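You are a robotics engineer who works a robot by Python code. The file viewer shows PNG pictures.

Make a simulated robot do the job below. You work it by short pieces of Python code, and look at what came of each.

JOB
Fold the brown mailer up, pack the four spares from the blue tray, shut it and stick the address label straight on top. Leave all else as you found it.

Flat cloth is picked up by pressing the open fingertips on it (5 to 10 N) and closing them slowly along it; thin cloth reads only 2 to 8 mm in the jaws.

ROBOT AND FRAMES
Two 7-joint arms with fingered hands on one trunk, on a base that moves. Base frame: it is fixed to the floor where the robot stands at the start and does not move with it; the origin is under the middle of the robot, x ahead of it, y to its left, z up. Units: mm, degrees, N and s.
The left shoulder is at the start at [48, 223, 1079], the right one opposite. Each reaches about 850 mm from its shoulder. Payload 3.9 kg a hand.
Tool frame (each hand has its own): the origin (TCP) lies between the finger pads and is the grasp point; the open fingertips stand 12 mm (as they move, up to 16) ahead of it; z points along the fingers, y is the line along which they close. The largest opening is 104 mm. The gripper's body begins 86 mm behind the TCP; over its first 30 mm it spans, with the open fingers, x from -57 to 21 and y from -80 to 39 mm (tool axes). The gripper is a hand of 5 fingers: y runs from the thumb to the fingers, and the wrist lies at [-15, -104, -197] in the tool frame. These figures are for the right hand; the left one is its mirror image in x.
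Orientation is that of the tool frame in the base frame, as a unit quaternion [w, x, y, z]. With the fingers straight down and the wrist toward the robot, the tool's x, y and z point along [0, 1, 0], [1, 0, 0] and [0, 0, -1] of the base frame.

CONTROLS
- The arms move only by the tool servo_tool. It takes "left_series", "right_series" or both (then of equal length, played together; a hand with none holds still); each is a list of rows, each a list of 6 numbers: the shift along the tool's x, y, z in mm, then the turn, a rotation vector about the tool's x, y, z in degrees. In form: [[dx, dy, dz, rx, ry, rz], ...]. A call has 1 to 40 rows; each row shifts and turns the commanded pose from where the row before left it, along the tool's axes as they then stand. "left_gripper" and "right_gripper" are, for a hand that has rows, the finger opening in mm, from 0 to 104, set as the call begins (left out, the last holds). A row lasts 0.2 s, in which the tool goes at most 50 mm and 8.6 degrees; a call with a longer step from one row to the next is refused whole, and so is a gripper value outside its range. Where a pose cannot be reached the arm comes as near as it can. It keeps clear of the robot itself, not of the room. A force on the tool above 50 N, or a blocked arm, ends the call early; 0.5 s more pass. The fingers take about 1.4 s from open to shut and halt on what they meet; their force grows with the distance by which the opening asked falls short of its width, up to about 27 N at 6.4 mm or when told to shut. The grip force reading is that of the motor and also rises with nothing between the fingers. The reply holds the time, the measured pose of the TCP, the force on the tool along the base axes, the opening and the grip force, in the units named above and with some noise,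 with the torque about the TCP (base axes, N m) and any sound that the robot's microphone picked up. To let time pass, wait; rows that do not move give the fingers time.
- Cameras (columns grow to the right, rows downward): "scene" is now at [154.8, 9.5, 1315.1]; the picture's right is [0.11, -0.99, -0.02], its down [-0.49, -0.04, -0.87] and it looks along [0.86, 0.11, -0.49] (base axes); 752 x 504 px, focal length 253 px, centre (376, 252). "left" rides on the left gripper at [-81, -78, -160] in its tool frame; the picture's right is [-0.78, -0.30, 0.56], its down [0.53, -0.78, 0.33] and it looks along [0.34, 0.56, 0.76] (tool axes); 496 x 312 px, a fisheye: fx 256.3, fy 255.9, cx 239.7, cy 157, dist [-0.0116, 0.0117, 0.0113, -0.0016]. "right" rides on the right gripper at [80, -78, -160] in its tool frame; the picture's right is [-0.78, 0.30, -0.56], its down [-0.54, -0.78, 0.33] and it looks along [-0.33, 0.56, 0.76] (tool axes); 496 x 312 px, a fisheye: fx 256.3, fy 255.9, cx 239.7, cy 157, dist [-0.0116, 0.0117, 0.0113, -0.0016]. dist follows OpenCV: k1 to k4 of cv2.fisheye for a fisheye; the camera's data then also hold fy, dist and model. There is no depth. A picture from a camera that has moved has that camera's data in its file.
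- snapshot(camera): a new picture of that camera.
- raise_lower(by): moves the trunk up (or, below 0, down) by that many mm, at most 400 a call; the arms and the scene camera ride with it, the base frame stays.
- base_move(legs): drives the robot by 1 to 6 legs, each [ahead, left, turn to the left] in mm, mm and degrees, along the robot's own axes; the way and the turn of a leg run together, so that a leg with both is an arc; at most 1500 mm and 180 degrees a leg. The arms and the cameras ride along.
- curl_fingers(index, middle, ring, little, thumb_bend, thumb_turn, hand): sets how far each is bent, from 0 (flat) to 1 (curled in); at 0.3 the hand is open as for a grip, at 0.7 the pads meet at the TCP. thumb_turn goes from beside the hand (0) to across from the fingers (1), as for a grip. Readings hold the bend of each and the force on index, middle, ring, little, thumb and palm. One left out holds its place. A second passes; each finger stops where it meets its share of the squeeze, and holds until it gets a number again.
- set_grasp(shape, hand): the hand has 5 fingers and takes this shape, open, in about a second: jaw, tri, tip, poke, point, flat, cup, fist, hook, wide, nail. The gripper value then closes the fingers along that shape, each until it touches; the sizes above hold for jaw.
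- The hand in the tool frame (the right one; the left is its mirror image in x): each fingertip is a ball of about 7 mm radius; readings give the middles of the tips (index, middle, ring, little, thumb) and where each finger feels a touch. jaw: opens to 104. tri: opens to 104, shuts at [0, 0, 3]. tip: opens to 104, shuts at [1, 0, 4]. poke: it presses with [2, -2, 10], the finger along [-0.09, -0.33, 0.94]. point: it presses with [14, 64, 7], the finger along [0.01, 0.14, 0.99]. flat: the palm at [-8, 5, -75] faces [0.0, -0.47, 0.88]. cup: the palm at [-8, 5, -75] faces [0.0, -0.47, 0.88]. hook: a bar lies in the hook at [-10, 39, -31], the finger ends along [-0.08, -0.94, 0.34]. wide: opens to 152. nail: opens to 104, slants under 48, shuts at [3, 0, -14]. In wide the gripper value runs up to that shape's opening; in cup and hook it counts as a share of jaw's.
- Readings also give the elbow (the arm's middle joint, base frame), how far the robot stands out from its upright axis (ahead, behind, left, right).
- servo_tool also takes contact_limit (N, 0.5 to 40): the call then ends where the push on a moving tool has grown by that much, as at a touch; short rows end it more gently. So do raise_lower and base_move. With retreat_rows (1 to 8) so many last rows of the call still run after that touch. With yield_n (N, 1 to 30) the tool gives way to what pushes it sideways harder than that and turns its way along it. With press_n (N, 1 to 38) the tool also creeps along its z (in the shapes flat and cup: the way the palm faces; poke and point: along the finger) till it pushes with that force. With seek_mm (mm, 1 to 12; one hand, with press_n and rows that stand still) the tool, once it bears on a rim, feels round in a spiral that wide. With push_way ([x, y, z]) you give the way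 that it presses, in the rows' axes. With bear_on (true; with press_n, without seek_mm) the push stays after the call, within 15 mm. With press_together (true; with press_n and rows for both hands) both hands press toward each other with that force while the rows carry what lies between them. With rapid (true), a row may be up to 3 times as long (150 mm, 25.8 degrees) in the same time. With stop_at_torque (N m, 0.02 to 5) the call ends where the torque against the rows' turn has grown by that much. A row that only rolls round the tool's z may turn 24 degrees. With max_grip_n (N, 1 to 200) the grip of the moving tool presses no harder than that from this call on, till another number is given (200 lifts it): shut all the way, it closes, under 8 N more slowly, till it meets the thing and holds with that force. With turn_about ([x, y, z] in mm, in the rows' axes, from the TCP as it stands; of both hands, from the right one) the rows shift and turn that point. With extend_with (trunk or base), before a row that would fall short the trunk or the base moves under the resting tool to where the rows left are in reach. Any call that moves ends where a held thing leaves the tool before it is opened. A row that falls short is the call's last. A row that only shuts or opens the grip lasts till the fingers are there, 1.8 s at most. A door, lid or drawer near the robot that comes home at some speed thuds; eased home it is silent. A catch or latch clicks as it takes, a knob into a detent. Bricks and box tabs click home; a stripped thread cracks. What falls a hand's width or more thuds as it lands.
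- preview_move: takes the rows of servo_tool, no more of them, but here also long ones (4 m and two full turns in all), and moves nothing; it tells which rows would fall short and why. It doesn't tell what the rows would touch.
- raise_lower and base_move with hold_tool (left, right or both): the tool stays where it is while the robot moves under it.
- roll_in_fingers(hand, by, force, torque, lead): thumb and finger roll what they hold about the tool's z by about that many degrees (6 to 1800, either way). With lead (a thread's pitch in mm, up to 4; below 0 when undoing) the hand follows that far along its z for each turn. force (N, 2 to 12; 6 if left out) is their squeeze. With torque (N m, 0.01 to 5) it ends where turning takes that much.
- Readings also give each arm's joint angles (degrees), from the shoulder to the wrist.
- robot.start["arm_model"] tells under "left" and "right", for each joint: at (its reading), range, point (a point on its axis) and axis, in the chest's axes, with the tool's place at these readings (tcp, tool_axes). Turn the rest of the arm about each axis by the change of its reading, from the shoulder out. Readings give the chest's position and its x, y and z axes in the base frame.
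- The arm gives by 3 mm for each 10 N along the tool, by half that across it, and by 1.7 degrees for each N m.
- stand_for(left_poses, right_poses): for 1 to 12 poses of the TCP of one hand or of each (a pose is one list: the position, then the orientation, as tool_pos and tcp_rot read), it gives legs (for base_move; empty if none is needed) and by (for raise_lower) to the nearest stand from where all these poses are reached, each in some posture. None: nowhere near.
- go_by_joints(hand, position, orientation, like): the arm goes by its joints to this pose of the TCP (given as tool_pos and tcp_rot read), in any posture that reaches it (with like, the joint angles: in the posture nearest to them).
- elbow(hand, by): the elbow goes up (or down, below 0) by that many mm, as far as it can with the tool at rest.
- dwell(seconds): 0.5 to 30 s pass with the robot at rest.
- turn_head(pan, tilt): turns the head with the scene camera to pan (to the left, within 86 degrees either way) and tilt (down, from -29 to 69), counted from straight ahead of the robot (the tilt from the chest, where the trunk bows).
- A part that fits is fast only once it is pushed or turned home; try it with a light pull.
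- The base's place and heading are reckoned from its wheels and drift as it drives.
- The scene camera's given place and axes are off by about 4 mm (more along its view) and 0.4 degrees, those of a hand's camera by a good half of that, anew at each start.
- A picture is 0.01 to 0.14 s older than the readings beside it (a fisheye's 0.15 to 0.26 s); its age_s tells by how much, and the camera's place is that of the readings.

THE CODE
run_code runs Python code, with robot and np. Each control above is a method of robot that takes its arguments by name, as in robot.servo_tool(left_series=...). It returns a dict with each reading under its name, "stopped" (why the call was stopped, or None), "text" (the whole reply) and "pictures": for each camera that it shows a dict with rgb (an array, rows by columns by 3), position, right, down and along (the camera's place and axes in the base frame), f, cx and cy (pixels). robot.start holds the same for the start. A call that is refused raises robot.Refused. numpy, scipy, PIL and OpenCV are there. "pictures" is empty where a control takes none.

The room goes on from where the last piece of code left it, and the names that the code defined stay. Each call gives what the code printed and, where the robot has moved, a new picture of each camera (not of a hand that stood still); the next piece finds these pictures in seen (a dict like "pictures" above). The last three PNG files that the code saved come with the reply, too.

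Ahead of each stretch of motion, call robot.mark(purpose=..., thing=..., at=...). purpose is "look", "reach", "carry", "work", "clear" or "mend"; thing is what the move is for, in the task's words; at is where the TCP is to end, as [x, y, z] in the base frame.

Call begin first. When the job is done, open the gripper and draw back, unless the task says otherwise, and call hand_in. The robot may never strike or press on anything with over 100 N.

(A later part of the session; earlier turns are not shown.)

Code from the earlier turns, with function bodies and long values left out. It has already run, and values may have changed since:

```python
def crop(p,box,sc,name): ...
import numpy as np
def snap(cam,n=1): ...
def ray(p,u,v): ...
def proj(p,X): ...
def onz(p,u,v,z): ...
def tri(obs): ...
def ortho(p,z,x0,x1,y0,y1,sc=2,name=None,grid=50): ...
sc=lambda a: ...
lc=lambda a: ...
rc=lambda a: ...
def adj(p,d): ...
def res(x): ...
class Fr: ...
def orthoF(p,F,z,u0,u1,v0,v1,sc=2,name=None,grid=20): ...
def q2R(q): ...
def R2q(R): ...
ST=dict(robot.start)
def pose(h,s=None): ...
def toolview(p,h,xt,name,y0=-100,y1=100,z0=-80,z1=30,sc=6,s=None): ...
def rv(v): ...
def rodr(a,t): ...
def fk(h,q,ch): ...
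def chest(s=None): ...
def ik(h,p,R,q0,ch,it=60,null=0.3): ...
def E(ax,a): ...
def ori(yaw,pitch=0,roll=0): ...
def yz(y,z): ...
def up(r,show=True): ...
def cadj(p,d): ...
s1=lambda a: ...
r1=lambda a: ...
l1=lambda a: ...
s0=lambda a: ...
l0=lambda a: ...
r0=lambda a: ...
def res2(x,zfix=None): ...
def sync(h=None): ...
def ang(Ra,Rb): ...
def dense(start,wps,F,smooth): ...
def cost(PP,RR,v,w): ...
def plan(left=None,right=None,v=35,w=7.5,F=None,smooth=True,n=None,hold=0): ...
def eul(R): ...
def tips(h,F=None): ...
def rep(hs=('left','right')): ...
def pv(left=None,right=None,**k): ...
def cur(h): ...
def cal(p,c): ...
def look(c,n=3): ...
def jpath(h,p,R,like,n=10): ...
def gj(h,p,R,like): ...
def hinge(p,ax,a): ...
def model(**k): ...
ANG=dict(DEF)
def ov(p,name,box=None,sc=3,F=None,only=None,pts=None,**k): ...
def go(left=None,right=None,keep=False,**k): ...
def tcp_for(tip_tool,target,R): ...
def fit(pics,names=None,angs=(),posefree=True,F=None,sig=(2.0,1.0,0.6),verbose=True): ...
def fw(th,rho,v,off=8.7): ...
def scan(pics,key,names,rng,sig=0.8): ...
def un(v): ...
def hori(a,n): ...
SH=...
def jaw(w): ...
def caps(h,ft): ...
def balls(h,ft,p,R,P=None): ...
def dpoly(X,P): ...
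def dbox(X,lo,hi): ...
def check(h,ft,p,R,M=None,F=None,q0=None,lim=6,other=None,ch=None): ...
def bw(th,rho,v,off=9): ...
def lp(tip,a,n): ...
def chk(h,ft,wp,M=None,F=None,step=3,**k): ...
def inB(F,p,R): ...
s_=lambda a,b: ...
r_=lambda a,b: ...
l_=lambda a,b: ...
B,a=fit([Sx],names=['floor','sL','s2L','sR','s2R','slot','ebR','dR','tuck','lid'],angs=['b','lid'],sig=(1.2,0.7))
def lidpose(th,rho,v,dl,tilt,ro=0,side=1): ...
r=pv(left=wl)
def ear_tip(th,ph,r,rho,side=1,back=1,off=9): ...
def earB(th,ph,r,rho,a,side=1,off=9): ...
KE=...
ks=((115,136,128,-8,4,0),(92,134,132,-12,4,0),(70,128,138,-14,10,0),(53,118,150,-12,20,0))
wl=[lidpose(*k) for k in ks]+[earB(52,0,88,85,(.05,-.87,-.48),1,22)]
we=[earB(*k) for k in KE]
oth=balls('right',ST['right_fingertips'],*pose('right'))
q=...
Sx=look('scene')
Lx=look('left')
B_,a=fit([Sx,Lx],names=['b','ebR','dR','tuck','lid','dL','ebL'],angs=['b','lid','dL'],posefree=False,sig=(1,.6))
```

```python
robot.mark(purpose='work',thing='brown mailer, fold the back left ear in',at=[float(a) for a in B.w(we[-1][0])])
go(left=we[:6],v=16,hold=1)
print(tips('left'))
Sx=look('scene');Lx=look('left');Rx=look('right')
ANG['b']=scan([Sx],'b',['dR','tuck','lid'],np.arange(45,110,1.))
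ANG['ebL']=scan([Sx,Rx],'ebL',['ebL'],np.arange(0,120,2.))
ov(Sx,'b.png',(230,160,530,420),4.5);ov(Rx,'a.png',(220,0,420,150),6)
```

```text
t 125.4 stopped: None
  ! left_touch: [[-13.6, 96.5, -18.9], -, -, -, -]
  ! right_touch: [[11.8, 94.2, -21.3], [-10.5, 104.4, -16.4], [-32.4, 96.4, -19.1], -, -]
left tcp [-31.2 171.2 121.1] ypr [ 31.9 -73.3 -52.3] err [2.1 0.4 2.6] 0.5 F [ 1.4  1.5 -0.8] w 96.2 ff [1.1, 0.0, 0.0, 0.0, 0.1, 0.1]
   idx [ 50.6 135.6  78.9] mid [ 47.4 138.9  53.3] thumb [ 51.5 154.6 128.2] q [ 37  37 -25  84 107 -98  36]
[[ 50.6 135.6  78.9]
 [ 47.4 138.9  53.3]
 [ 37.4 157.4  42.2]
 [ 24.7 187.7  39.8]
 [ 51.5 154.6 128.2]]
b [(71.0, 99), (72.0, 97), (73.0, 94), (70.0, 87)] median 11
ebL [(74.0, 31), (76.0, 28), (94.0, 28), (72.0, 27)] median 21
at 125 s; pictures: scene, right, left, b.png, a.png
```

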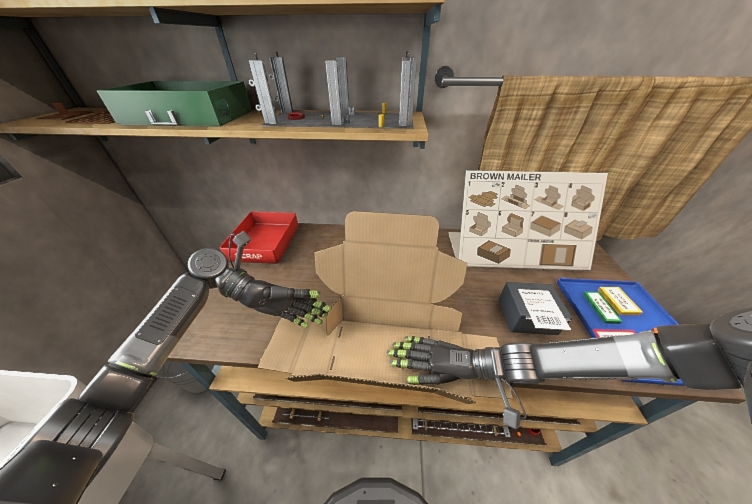

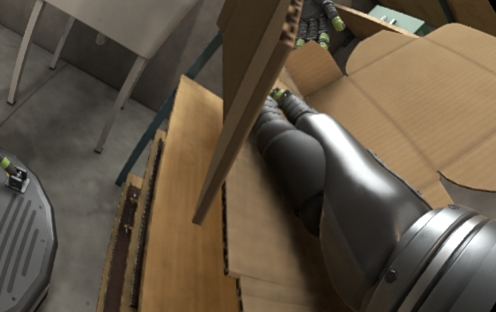

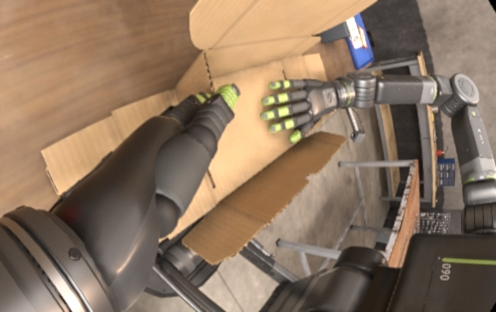

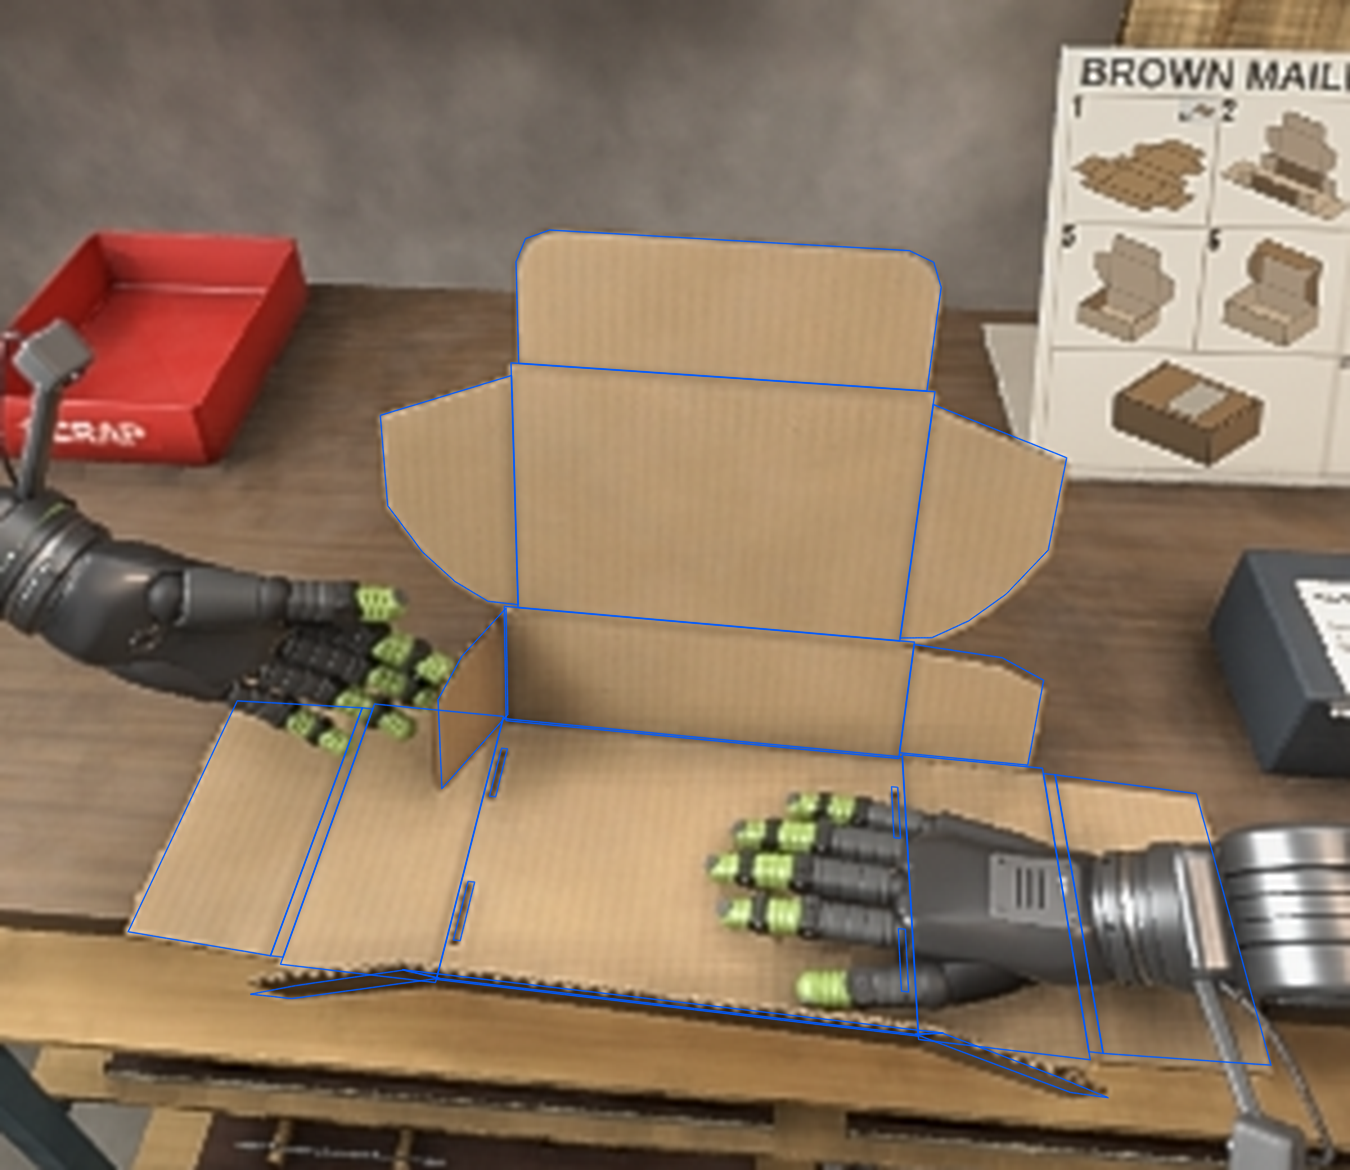

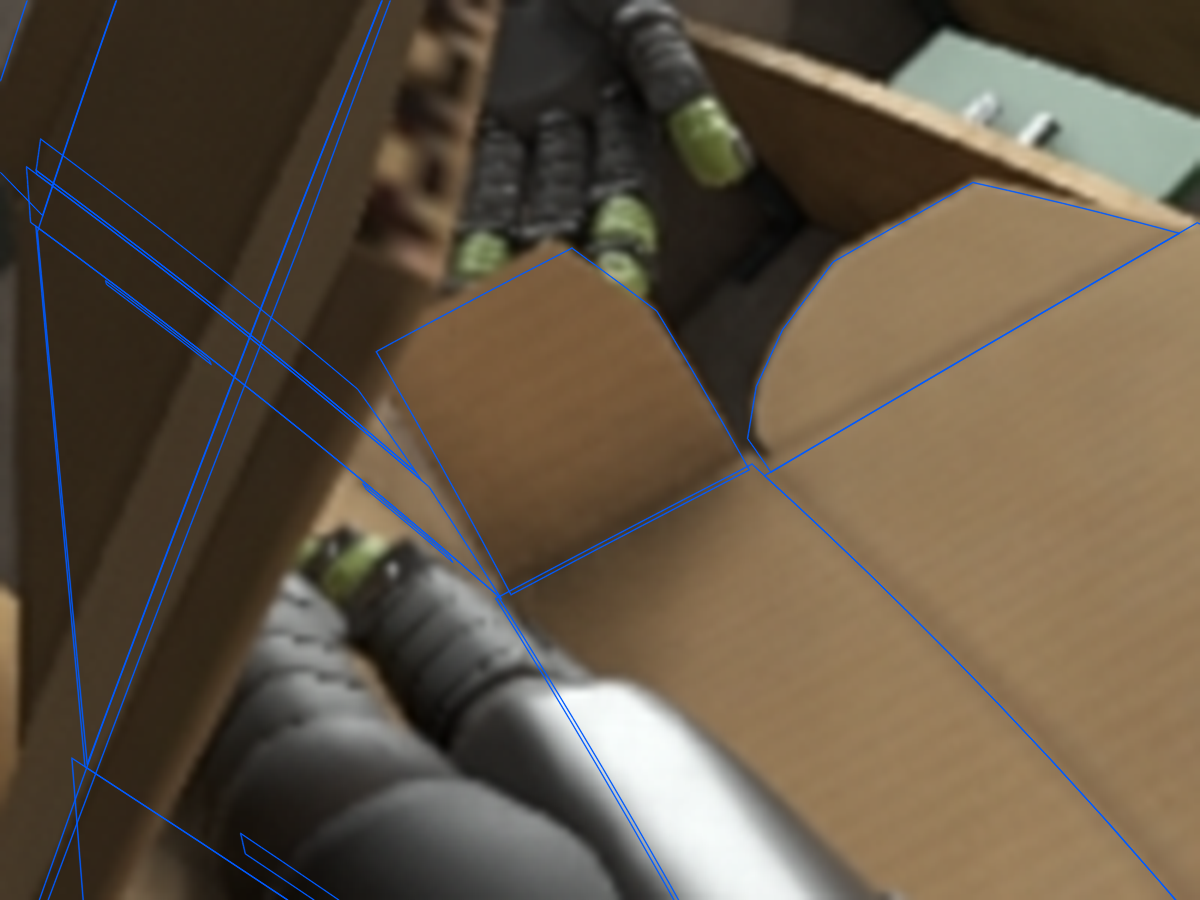

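```python
go(left=we[6:],v=16,hold=2)
print(tips('left'))
Sx=look('scene');Lx=look('left');Rx=look('right')
ANG['b']=scan([Sx],'b',['dR','tuck','lid'],np.arange(15,70,1.))
ANG['ebL']=scan([Sx,Rx],'ebL',['ebL'],np.arange(110,182,2.))
ov(Sx,'b.png',(270,220,470,380),6);ov(Rx,'a.png',(220,0,420,150),6)
```

```text
t 129.2 stopped: None
  ! left_mean force: [-0.47, -0.11, 1.12]
  ! left_touch: [-, [5.4, 114.2, -18.5], -, -, -]
  ! right_mean force: [0.76, -0.16, 20.61]
  ! right_touch: [[12.1, 93.0, -20.1], [-11.6, 102.8, -15.0], [-32.8, 95.4, -18.0], -, -]
left tcp [ 57.   64.6 133.9] ypr [ 71.8 -93.8 -27.8] err [-0.1  1.6  0.9] 0.7 F [ 0.1 -0.3  1.6] w 0.0 ff [0.0, 1.1, 0.1, 0.0, 0.0, 0.0]
   idx [115.9  63.4  53.3] mid [98.9 63.4 33.3] thumb [131.6  85.3  99.6] q [ 44  28 -34  81 100 -82  79]
[[115.9  63.4  53.3]
 [ 98.9  63.4  33.3]
 [ 78.3  75.9  31.3]
 [ 55.   97.7  39.5]
 [131.6  85.3  99.6]]
b [(29.0, 125), (28.0, 116), (30.0, 115), (27.0, 101)] median 39
ebL [(168.0, 25), (166.0, 22), (170.0, 21), (164.0, 19)] median 13
at 129 s; pictures: scene, right, left, b.png, a.png
```

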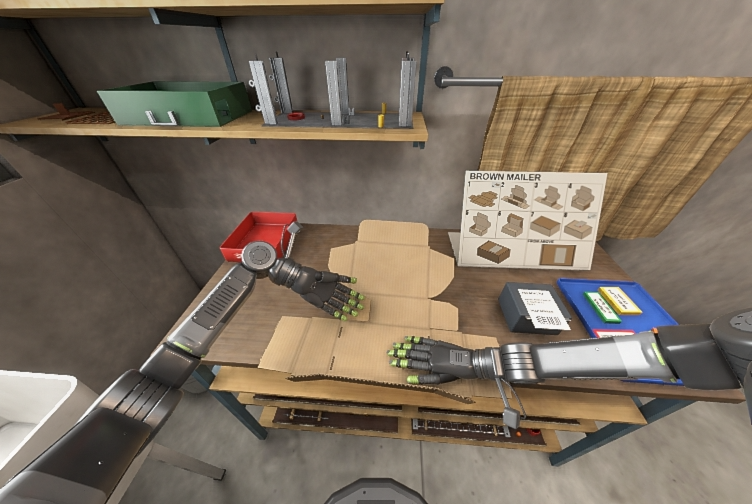

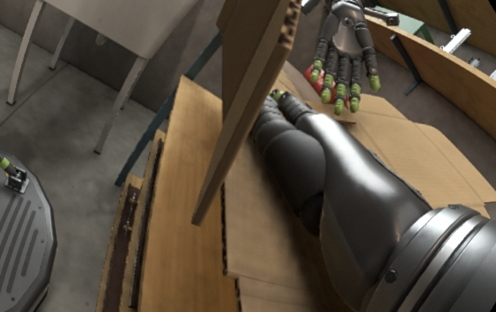

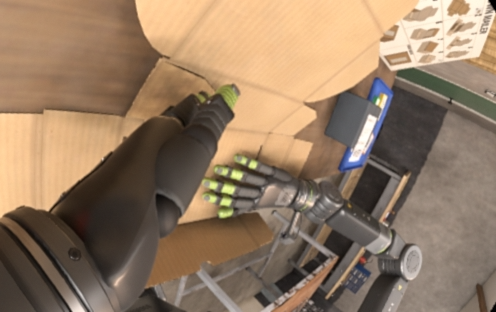

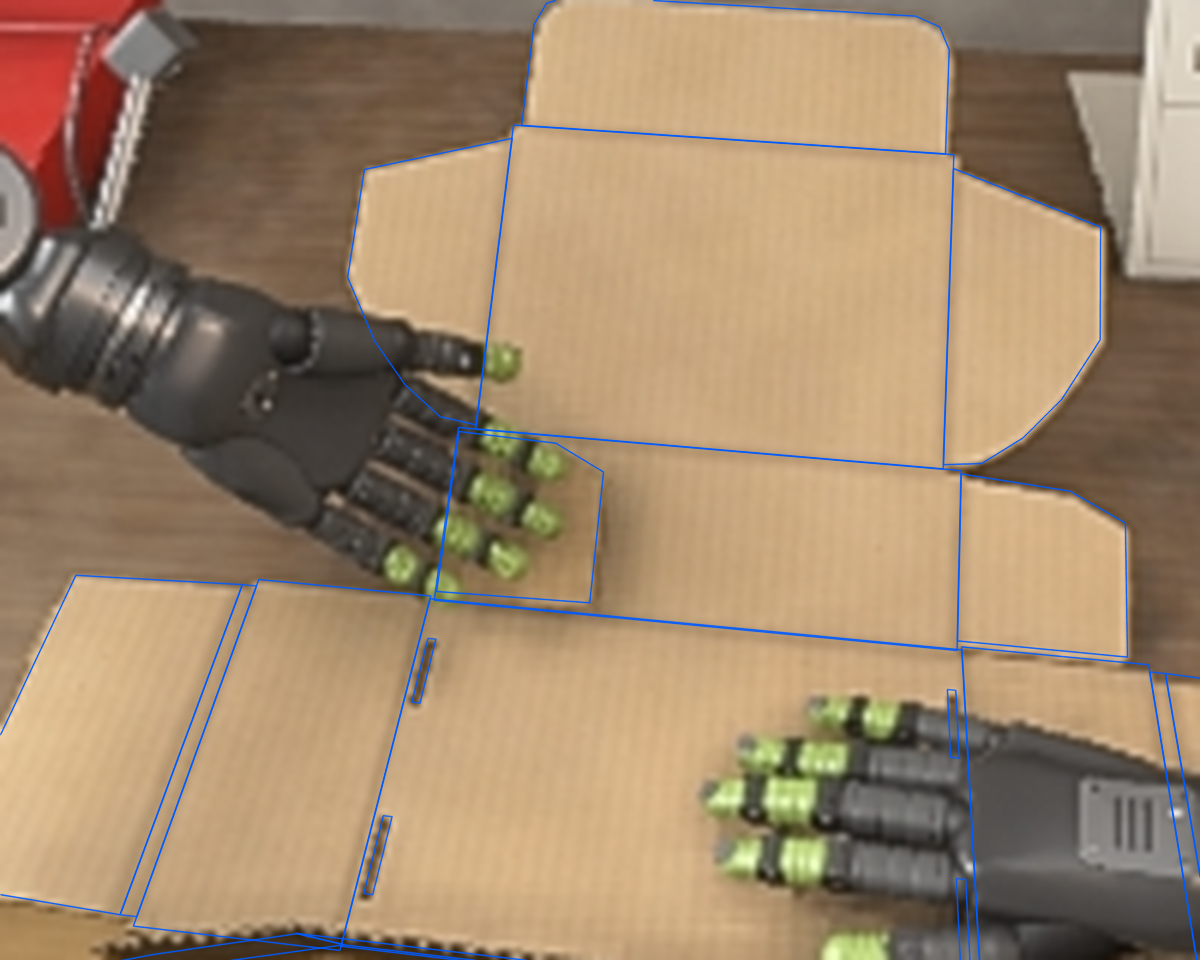

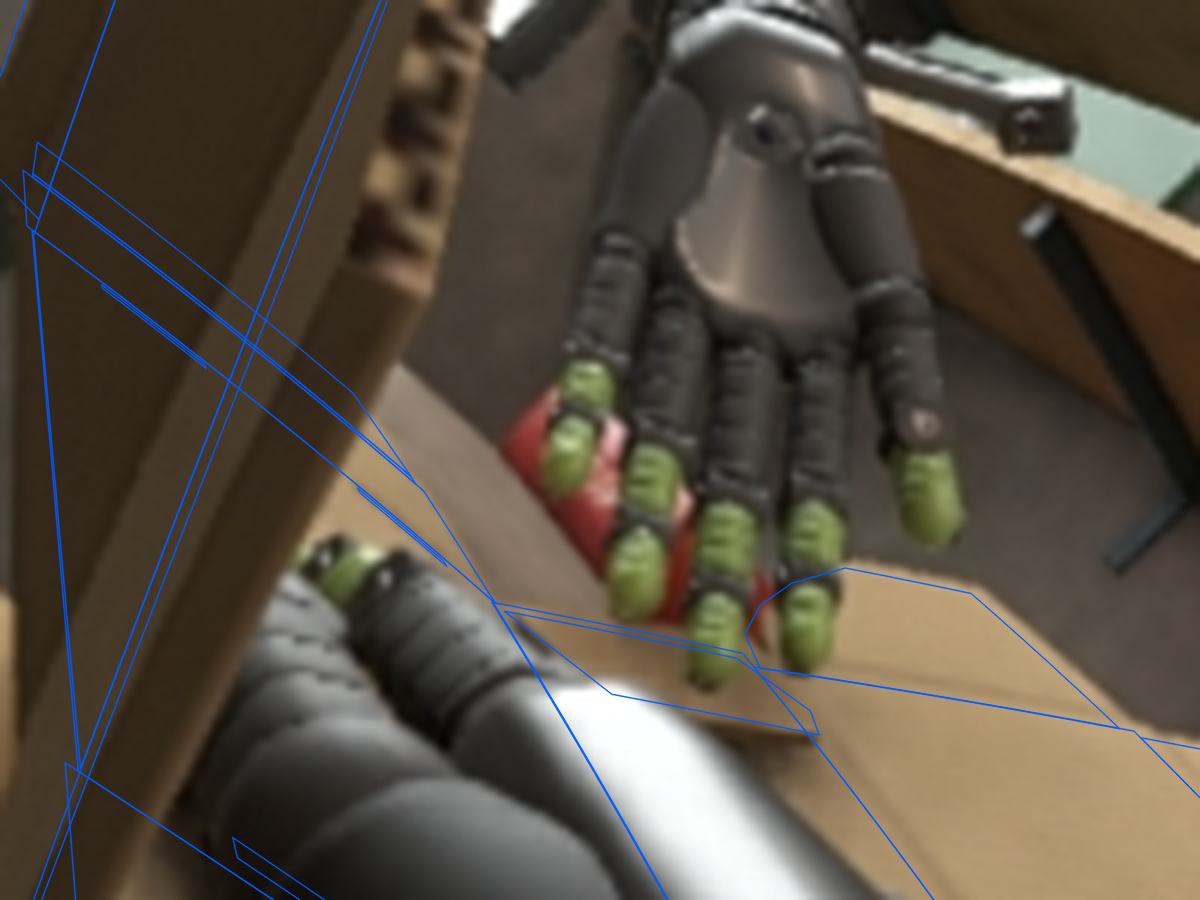

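```python
def earF(th,ph,r,rho,a,side=1,off=9):
    tip,rad,nin=ear_tip(th,ph,r,rho,side,-1,off);R=hori(np.array(a)*[1,side,1],-nin);return tcp_for(np.array(SH['flat'][1])*[-side,1,1],tip,R),R
KF=[(69,-13,92,44,(.42,-.74,-.55),1,20),(69,-13,56,42,(.45,-.72,-.55),1,16),(88,0,54,40,(.35,-.75,-.56),1,9),(95,25,52,38,(.22,-.78,-.57),1,9),(93,50,52,38,(.12,-.8,-.58),1,9),(80,75,52,38,(.05,-.8,-.58),1,9),(65,100,52,38,(0,-.8,-.6),1,9),(55,128,54,38,(0,-.78,-.62),1,9),(47,155,54,38,(0,-.76,-.64),1,9),(42,170,54,38,(0,-.74,-.66),1,9)]
wb=[earB(40,140,54,38,(.08,-.8,-.58)),earB(52,105,54,38,(.08,-.82,-.56)),lp([25,168,62],(.15,-.82,-.55),(-.95,0,.3)),lp([-55,222,55],(.3,-.78,-.55),(-1,0,0))]
wf=[earF(*k) for k in KF];q=ST['left_joint angles'];ANG.update(b=57,ebL=79)
for (p,R_),(b,e) in zip(wb,((40,140),(52,105),(57,79),(57,79))): q,_=check('left','flat',p,R_,model(**dict(ANG,b=b,ebL=e)),B,q)
print()
for (p,R_),k in zip(wf,KF): q,_=check('left','flat',p,R_,model(**dict(ANG,f=k[0],efL=k[1])),B,q,other=oth)
pv(left=wb+wf);
```

```text
[ 22  91 147] q [ 43  33 -34  85 107 -84  67]  ['m3/ebL 1']
   [-13 130 143] q [ 41  40 -34  88 112 -86  53]  ['m3/ebL 1']
   [-63 196 119] q [ 32  51 -29  94 115 -85  30]  []
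   [-156  248   86] q [ -3  70  -7 110 121 -70   5]  []

   [-233  231   30] q [-39  57  19 126 103 -64 -11]  []
   [-222  194   31] q [-33  54  12 131  94 -61  -2]  ['m2/efL 1']
   [-189  192   65] q [-16  60   2 124 104 -67  14]  ['m2/efL -0']
   [-155  195   77] q [  5  59 -14 113 110 -75  19]  ['m3/efL 1']
   [-131  194   80] q [ 19  56 -25 106 111 -82  18]  ['i3/efL 1']
   [-124  190   80] q [ 28  54 -32 103 111 -85  10]  ['i3/efL -2']
   [-127  181   80] q [ 34  54 -39 105 110 -85   3]  ['i3/efL -1']
   [-137  162   75] q [ 37  55 -44 111 106 -81   0]  ['i3/efL 0']
   [-154  148   61] q [ 37  56 -48 116 102 -76  -2]  ['m3/efL 1']
   [-163  145   49] q [ 38  57 -51 119  98 -74  -3]  ['m3/efL 1']
[24] every row is in reach
left fingertips at the last pose, as now bent (base frame): [[462.0, 93.0, 877.0], [479.0, 97.0, 858.0], [490.0, 117.0, 851.0], [498.0, 150.0, 852.0], [437.0, 114.0, 919.0]]
at 129 s; pictures: scene
```

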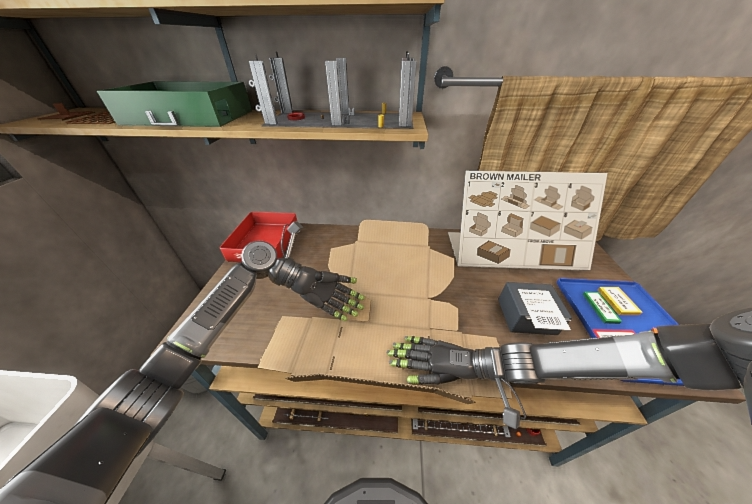

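```python
robot.mark(purpose='reach',thing='brown mailer, front left ear',at=[float(a) for a in B.w(wf[1][0])])
go(left=wb+wf[:2],v=28)
Sx=look('scene');ANG['b']=scan([Sx],'b',['dR','tuck','lid'],np.arange(35,70,1.));ANG['ebL']=scan([Sx],'ebL',['ebL'],np.arange(50,110,2.))
ov(Sx,'a.png',(230,160,530,420),4.5)
robot.mark(purpose='work',thing='brown mailer, fold the front left ear in',at=[float(a) for a in B.w(wf[-1][0])])
go(left=wf[2:],v=16,hold=2)
Sx=look('scene');Lx=look('left')
ANG['f']=scan([Sx,Lx],'f',['f','efR'],np.arange(25,70,1.));ANG['efL']=165
ov(Sx,'b.png',(230,280,530,420),4.5);ov(Lx,'c.png')
```

```text
t 132.9 stopped: None
  ! right_touch: [[11.8, 93.8, -19.8], [-10.6, 104.3, -15.3], [-31.1, 95.8, -18.9], -, -]
left tcp [-222.7  194.    29.1] ypr [-20.9  -7.8 -42.7] err [-0.3  0.2 -1.5] 0.5 F [ 0.5  0.6 -0.1] w 0.0 ff [0.0, 0.1, 0.1, 0.0, 0.0, 0.0]
   idx [-131.3  157.1   45.1] mid [-117.4  166.    24.7] thumb [-164.9  167.9   85.3] q [-31  49  13 131  91 -68  -1]
b [(35.0, 96), (36.0, 81), (37.0, 71), (38.0, 63)] median 26
ebL [(100.0, 13), (98.0, 13), (90.0, 11), (50.0, 10)] median 10
t 136.9 stopped: None
  ! left_mean force: [0.5, 0.51, 0.84]
  ! left_touch: [-, [10.1, 105.1, -14.3], -, -, -]
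  ! right_mean force: [1.13, -0.11, 20.17]
  ! right_touch: [[11.7, 94.0, -21.6], [-10.6, 104.6, -16.3], [-33.3, 95.8, -19.4], -, -]
left tcp [-162.8  145.5   48.8] ypr [-51.  -13.7 -35.1] err [ 0.5  0.9 -0. ] 0.4 F [0.8 0.7 0.5] w 0.0 ff [0.3, 1.1, 0.0, 0.1, 0.0, 0.0]
   idx [-107.2   61.9   56.6] mid [-90.3  64.9  36.9] thumb [-132.4   84.1   98.6] q [ 21  44 -26 119  89 -92  -2]
f [(45.0, 91), (46.0, 87), (44.0, 81), (40.0, 75)] median 59
at 137 s; pictures: scene, left, a.png, b.png, c.png
```

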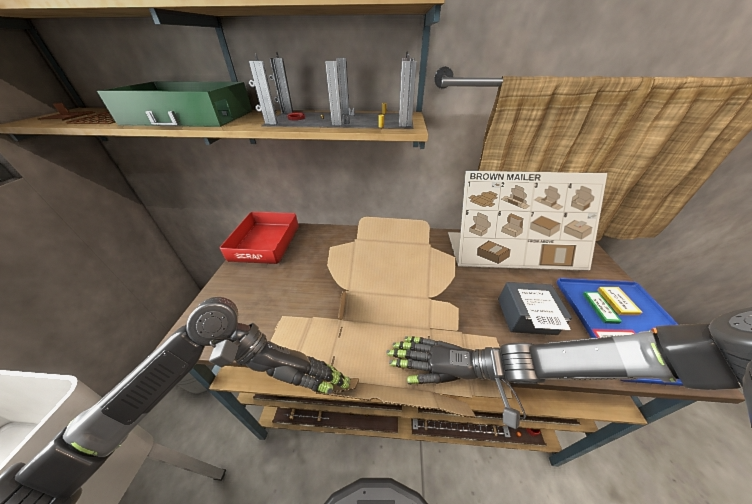

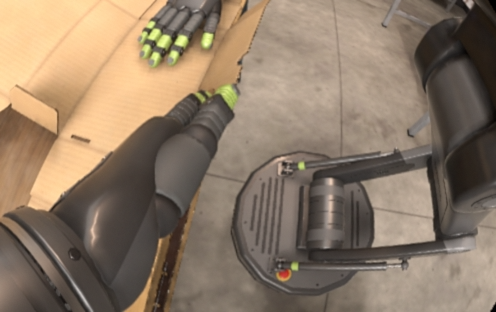

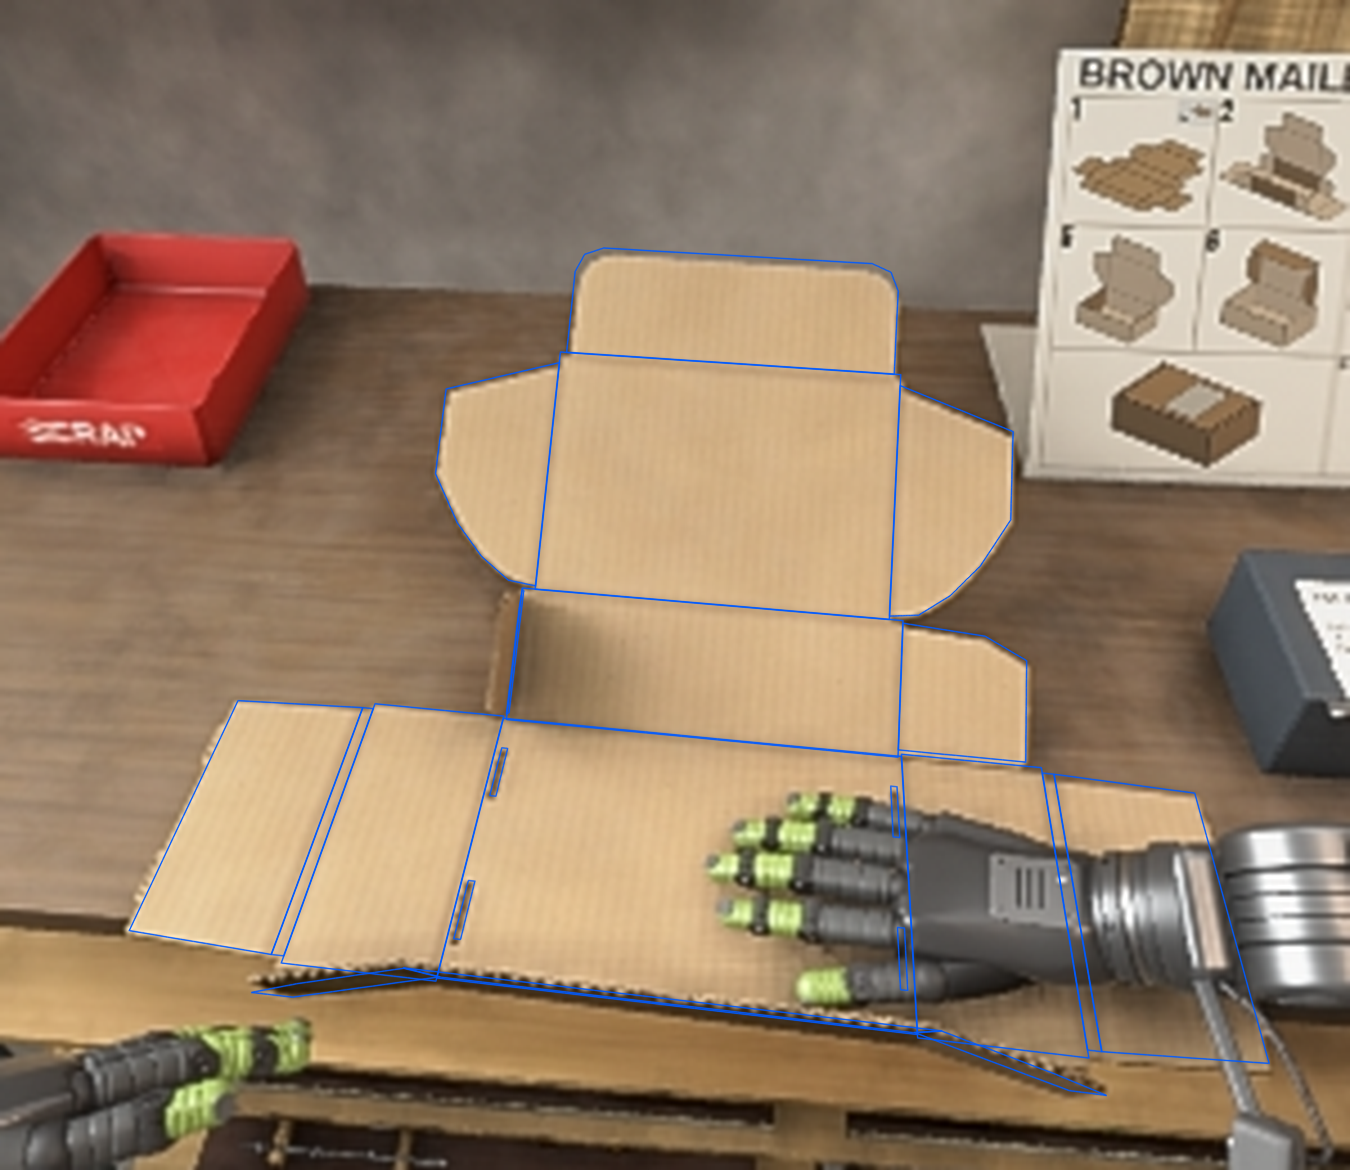

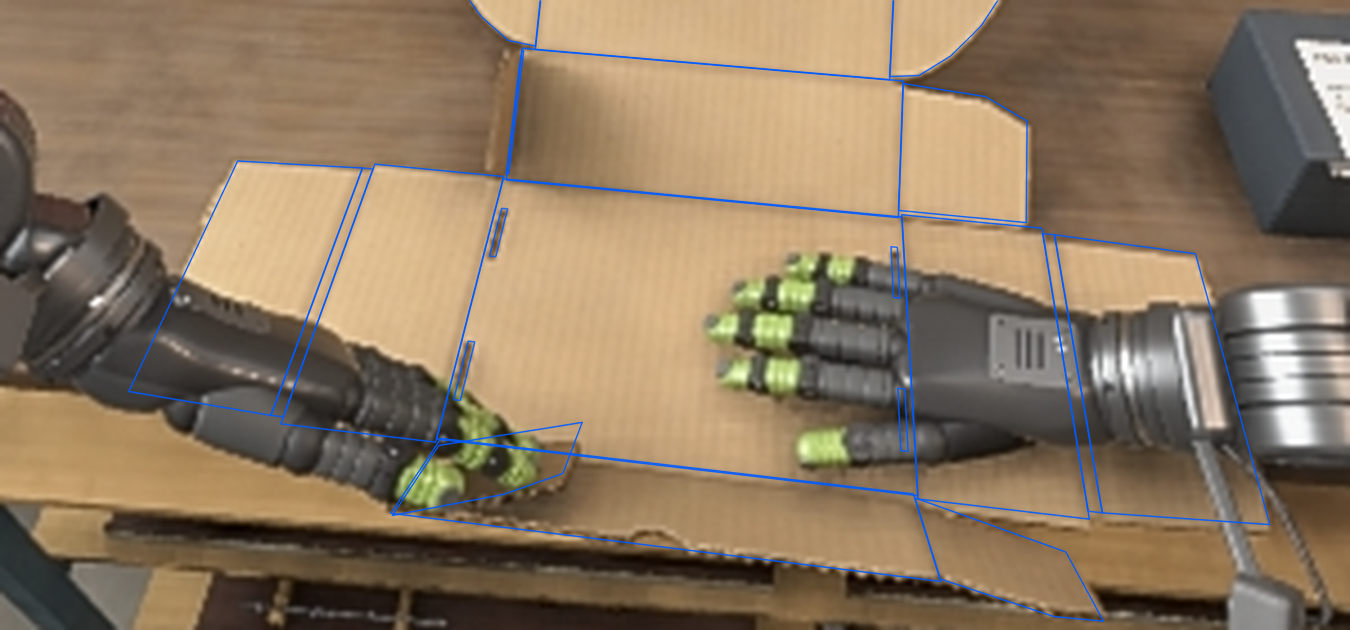

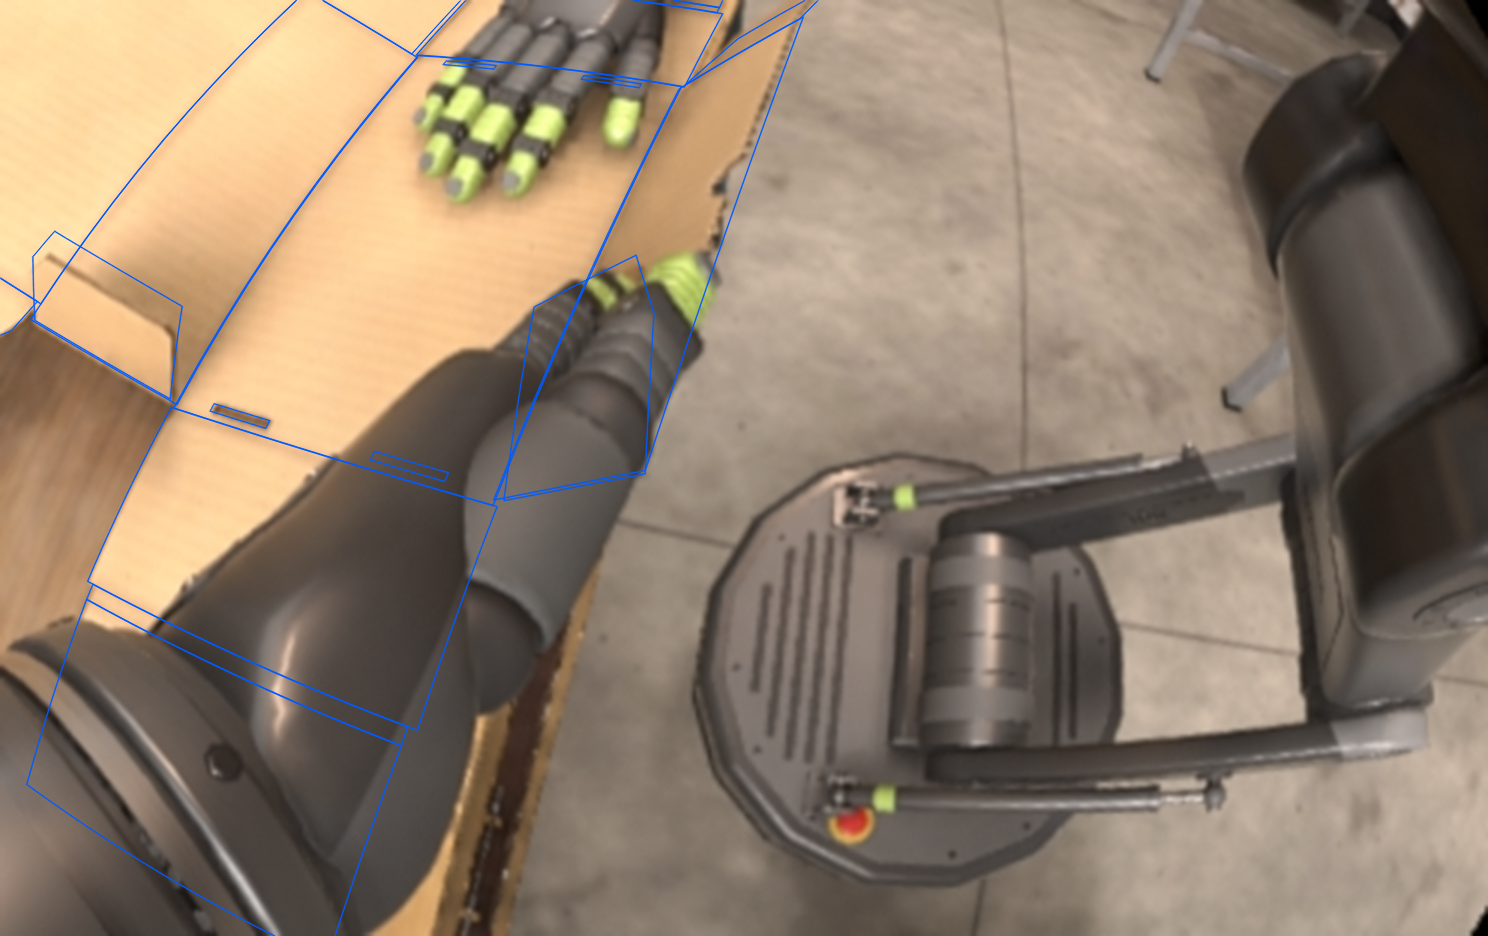

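```python
ANG.update(b=34,ebL=88,f=62,efL=86)
wl=[earF(52,140,54,38,(0,-.78,-.62)),earF(60,105,54,40,(0,-.8,-.6)),lp([-30,150,85],(0,-.8,-.6),(-.75,.4,-.5)),([-14,130,105],ori(-85,4,-12)),([-12,55,105],ori(-90,0))]
chk('left','flat',wl,step=2,other=oth);r=pv(left=wl)
if 'fall short' not in r['text']:
    robot.mark(purpose='reach',thing='brown mailer, hold the floor panel down',at=[float(a) for a in B.w([-12,45,12])])
    go(left=wl,v=28)
    up(robot.set_grasp(shape='jaw',hand='left'),False)
    Sx=look('scene');Lx=look('left')
    ANG['f']=scan([Sx,Lx],'f',['f','efR'],np.arange(40,75,1.));ANG['efL']=scan([Sx,Lx],'efL',['efL'],np.arange(60,110,2.));ANG['b']=scan([Sx,Lx],'b',['dR','tuck','lid'],np.arange(25,60,1.))
    ov(Sx,'b.png',(230,190,530,420),4.5);ov(Lx,'c.png')
```

```text
[-133  173   79] q [ 30  51 -33 109 104 -88   1]  ['m2/efL -8']
   [-107  228   87] q [ 38  57 -37 102 110 -89 -16]  []
   [-73 219  94] q [ 47  54 -44  99 109 -88 -27]  []
   [-32 173 102] q [ 55  46 -51  96 106 -85 -34]  []
   [-14 121 105] q [ 60  41 -56  99 101 -80 -39]  []
   [-12  55 105] q [ 64  34 -63 105  91 -74 -34]  []
[12] every row is in reach
left fingertips at the last pose, as now bent (base frame): [[556.0, -4.0, 953.0], [580.0, -11.0, 947.0], [601.0, 0.0, 952.0], [621.0, 24.0, 964.0], [525.0, 34.0, 975.0]]
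t 140.0 stopped: None
  ! right_touch: [[12.2, 94.7, -21.2], [-10.9, 104.6, -16.1], [-32.9, 96.7, -19.9], -, -]
left tcp [-11.1  49.8 104.3] ypr [-90.2  -0.4   0.2] err [ 0.9 -5.2 -0.7] 0.5 F [0.  0.1 0.1] w 0.0 ff [0.0, 0.0, 0.0, 0.0, 0.1, 0.0]
   idx [-23.3 -46.1 128.5] mid [ -0.3 -56.5 123.3] thumb [-52.4  -7.8 150.7] q [ 49  23 -41 105  77 -93 -36]
f [(42.0, 106), (43.0, 103), (41.0, 102), (40.0, 101)] median 78
efL [(90.0, 31), (92.0, 31), (88.0, 27), (94.0, 25)] median 16
b [(34.0, 148), (33.0, 144), (32.0, 134), (35.0, 123)] median 71
at 141 s; pictures: scene, right, left, b.png, c.png
```

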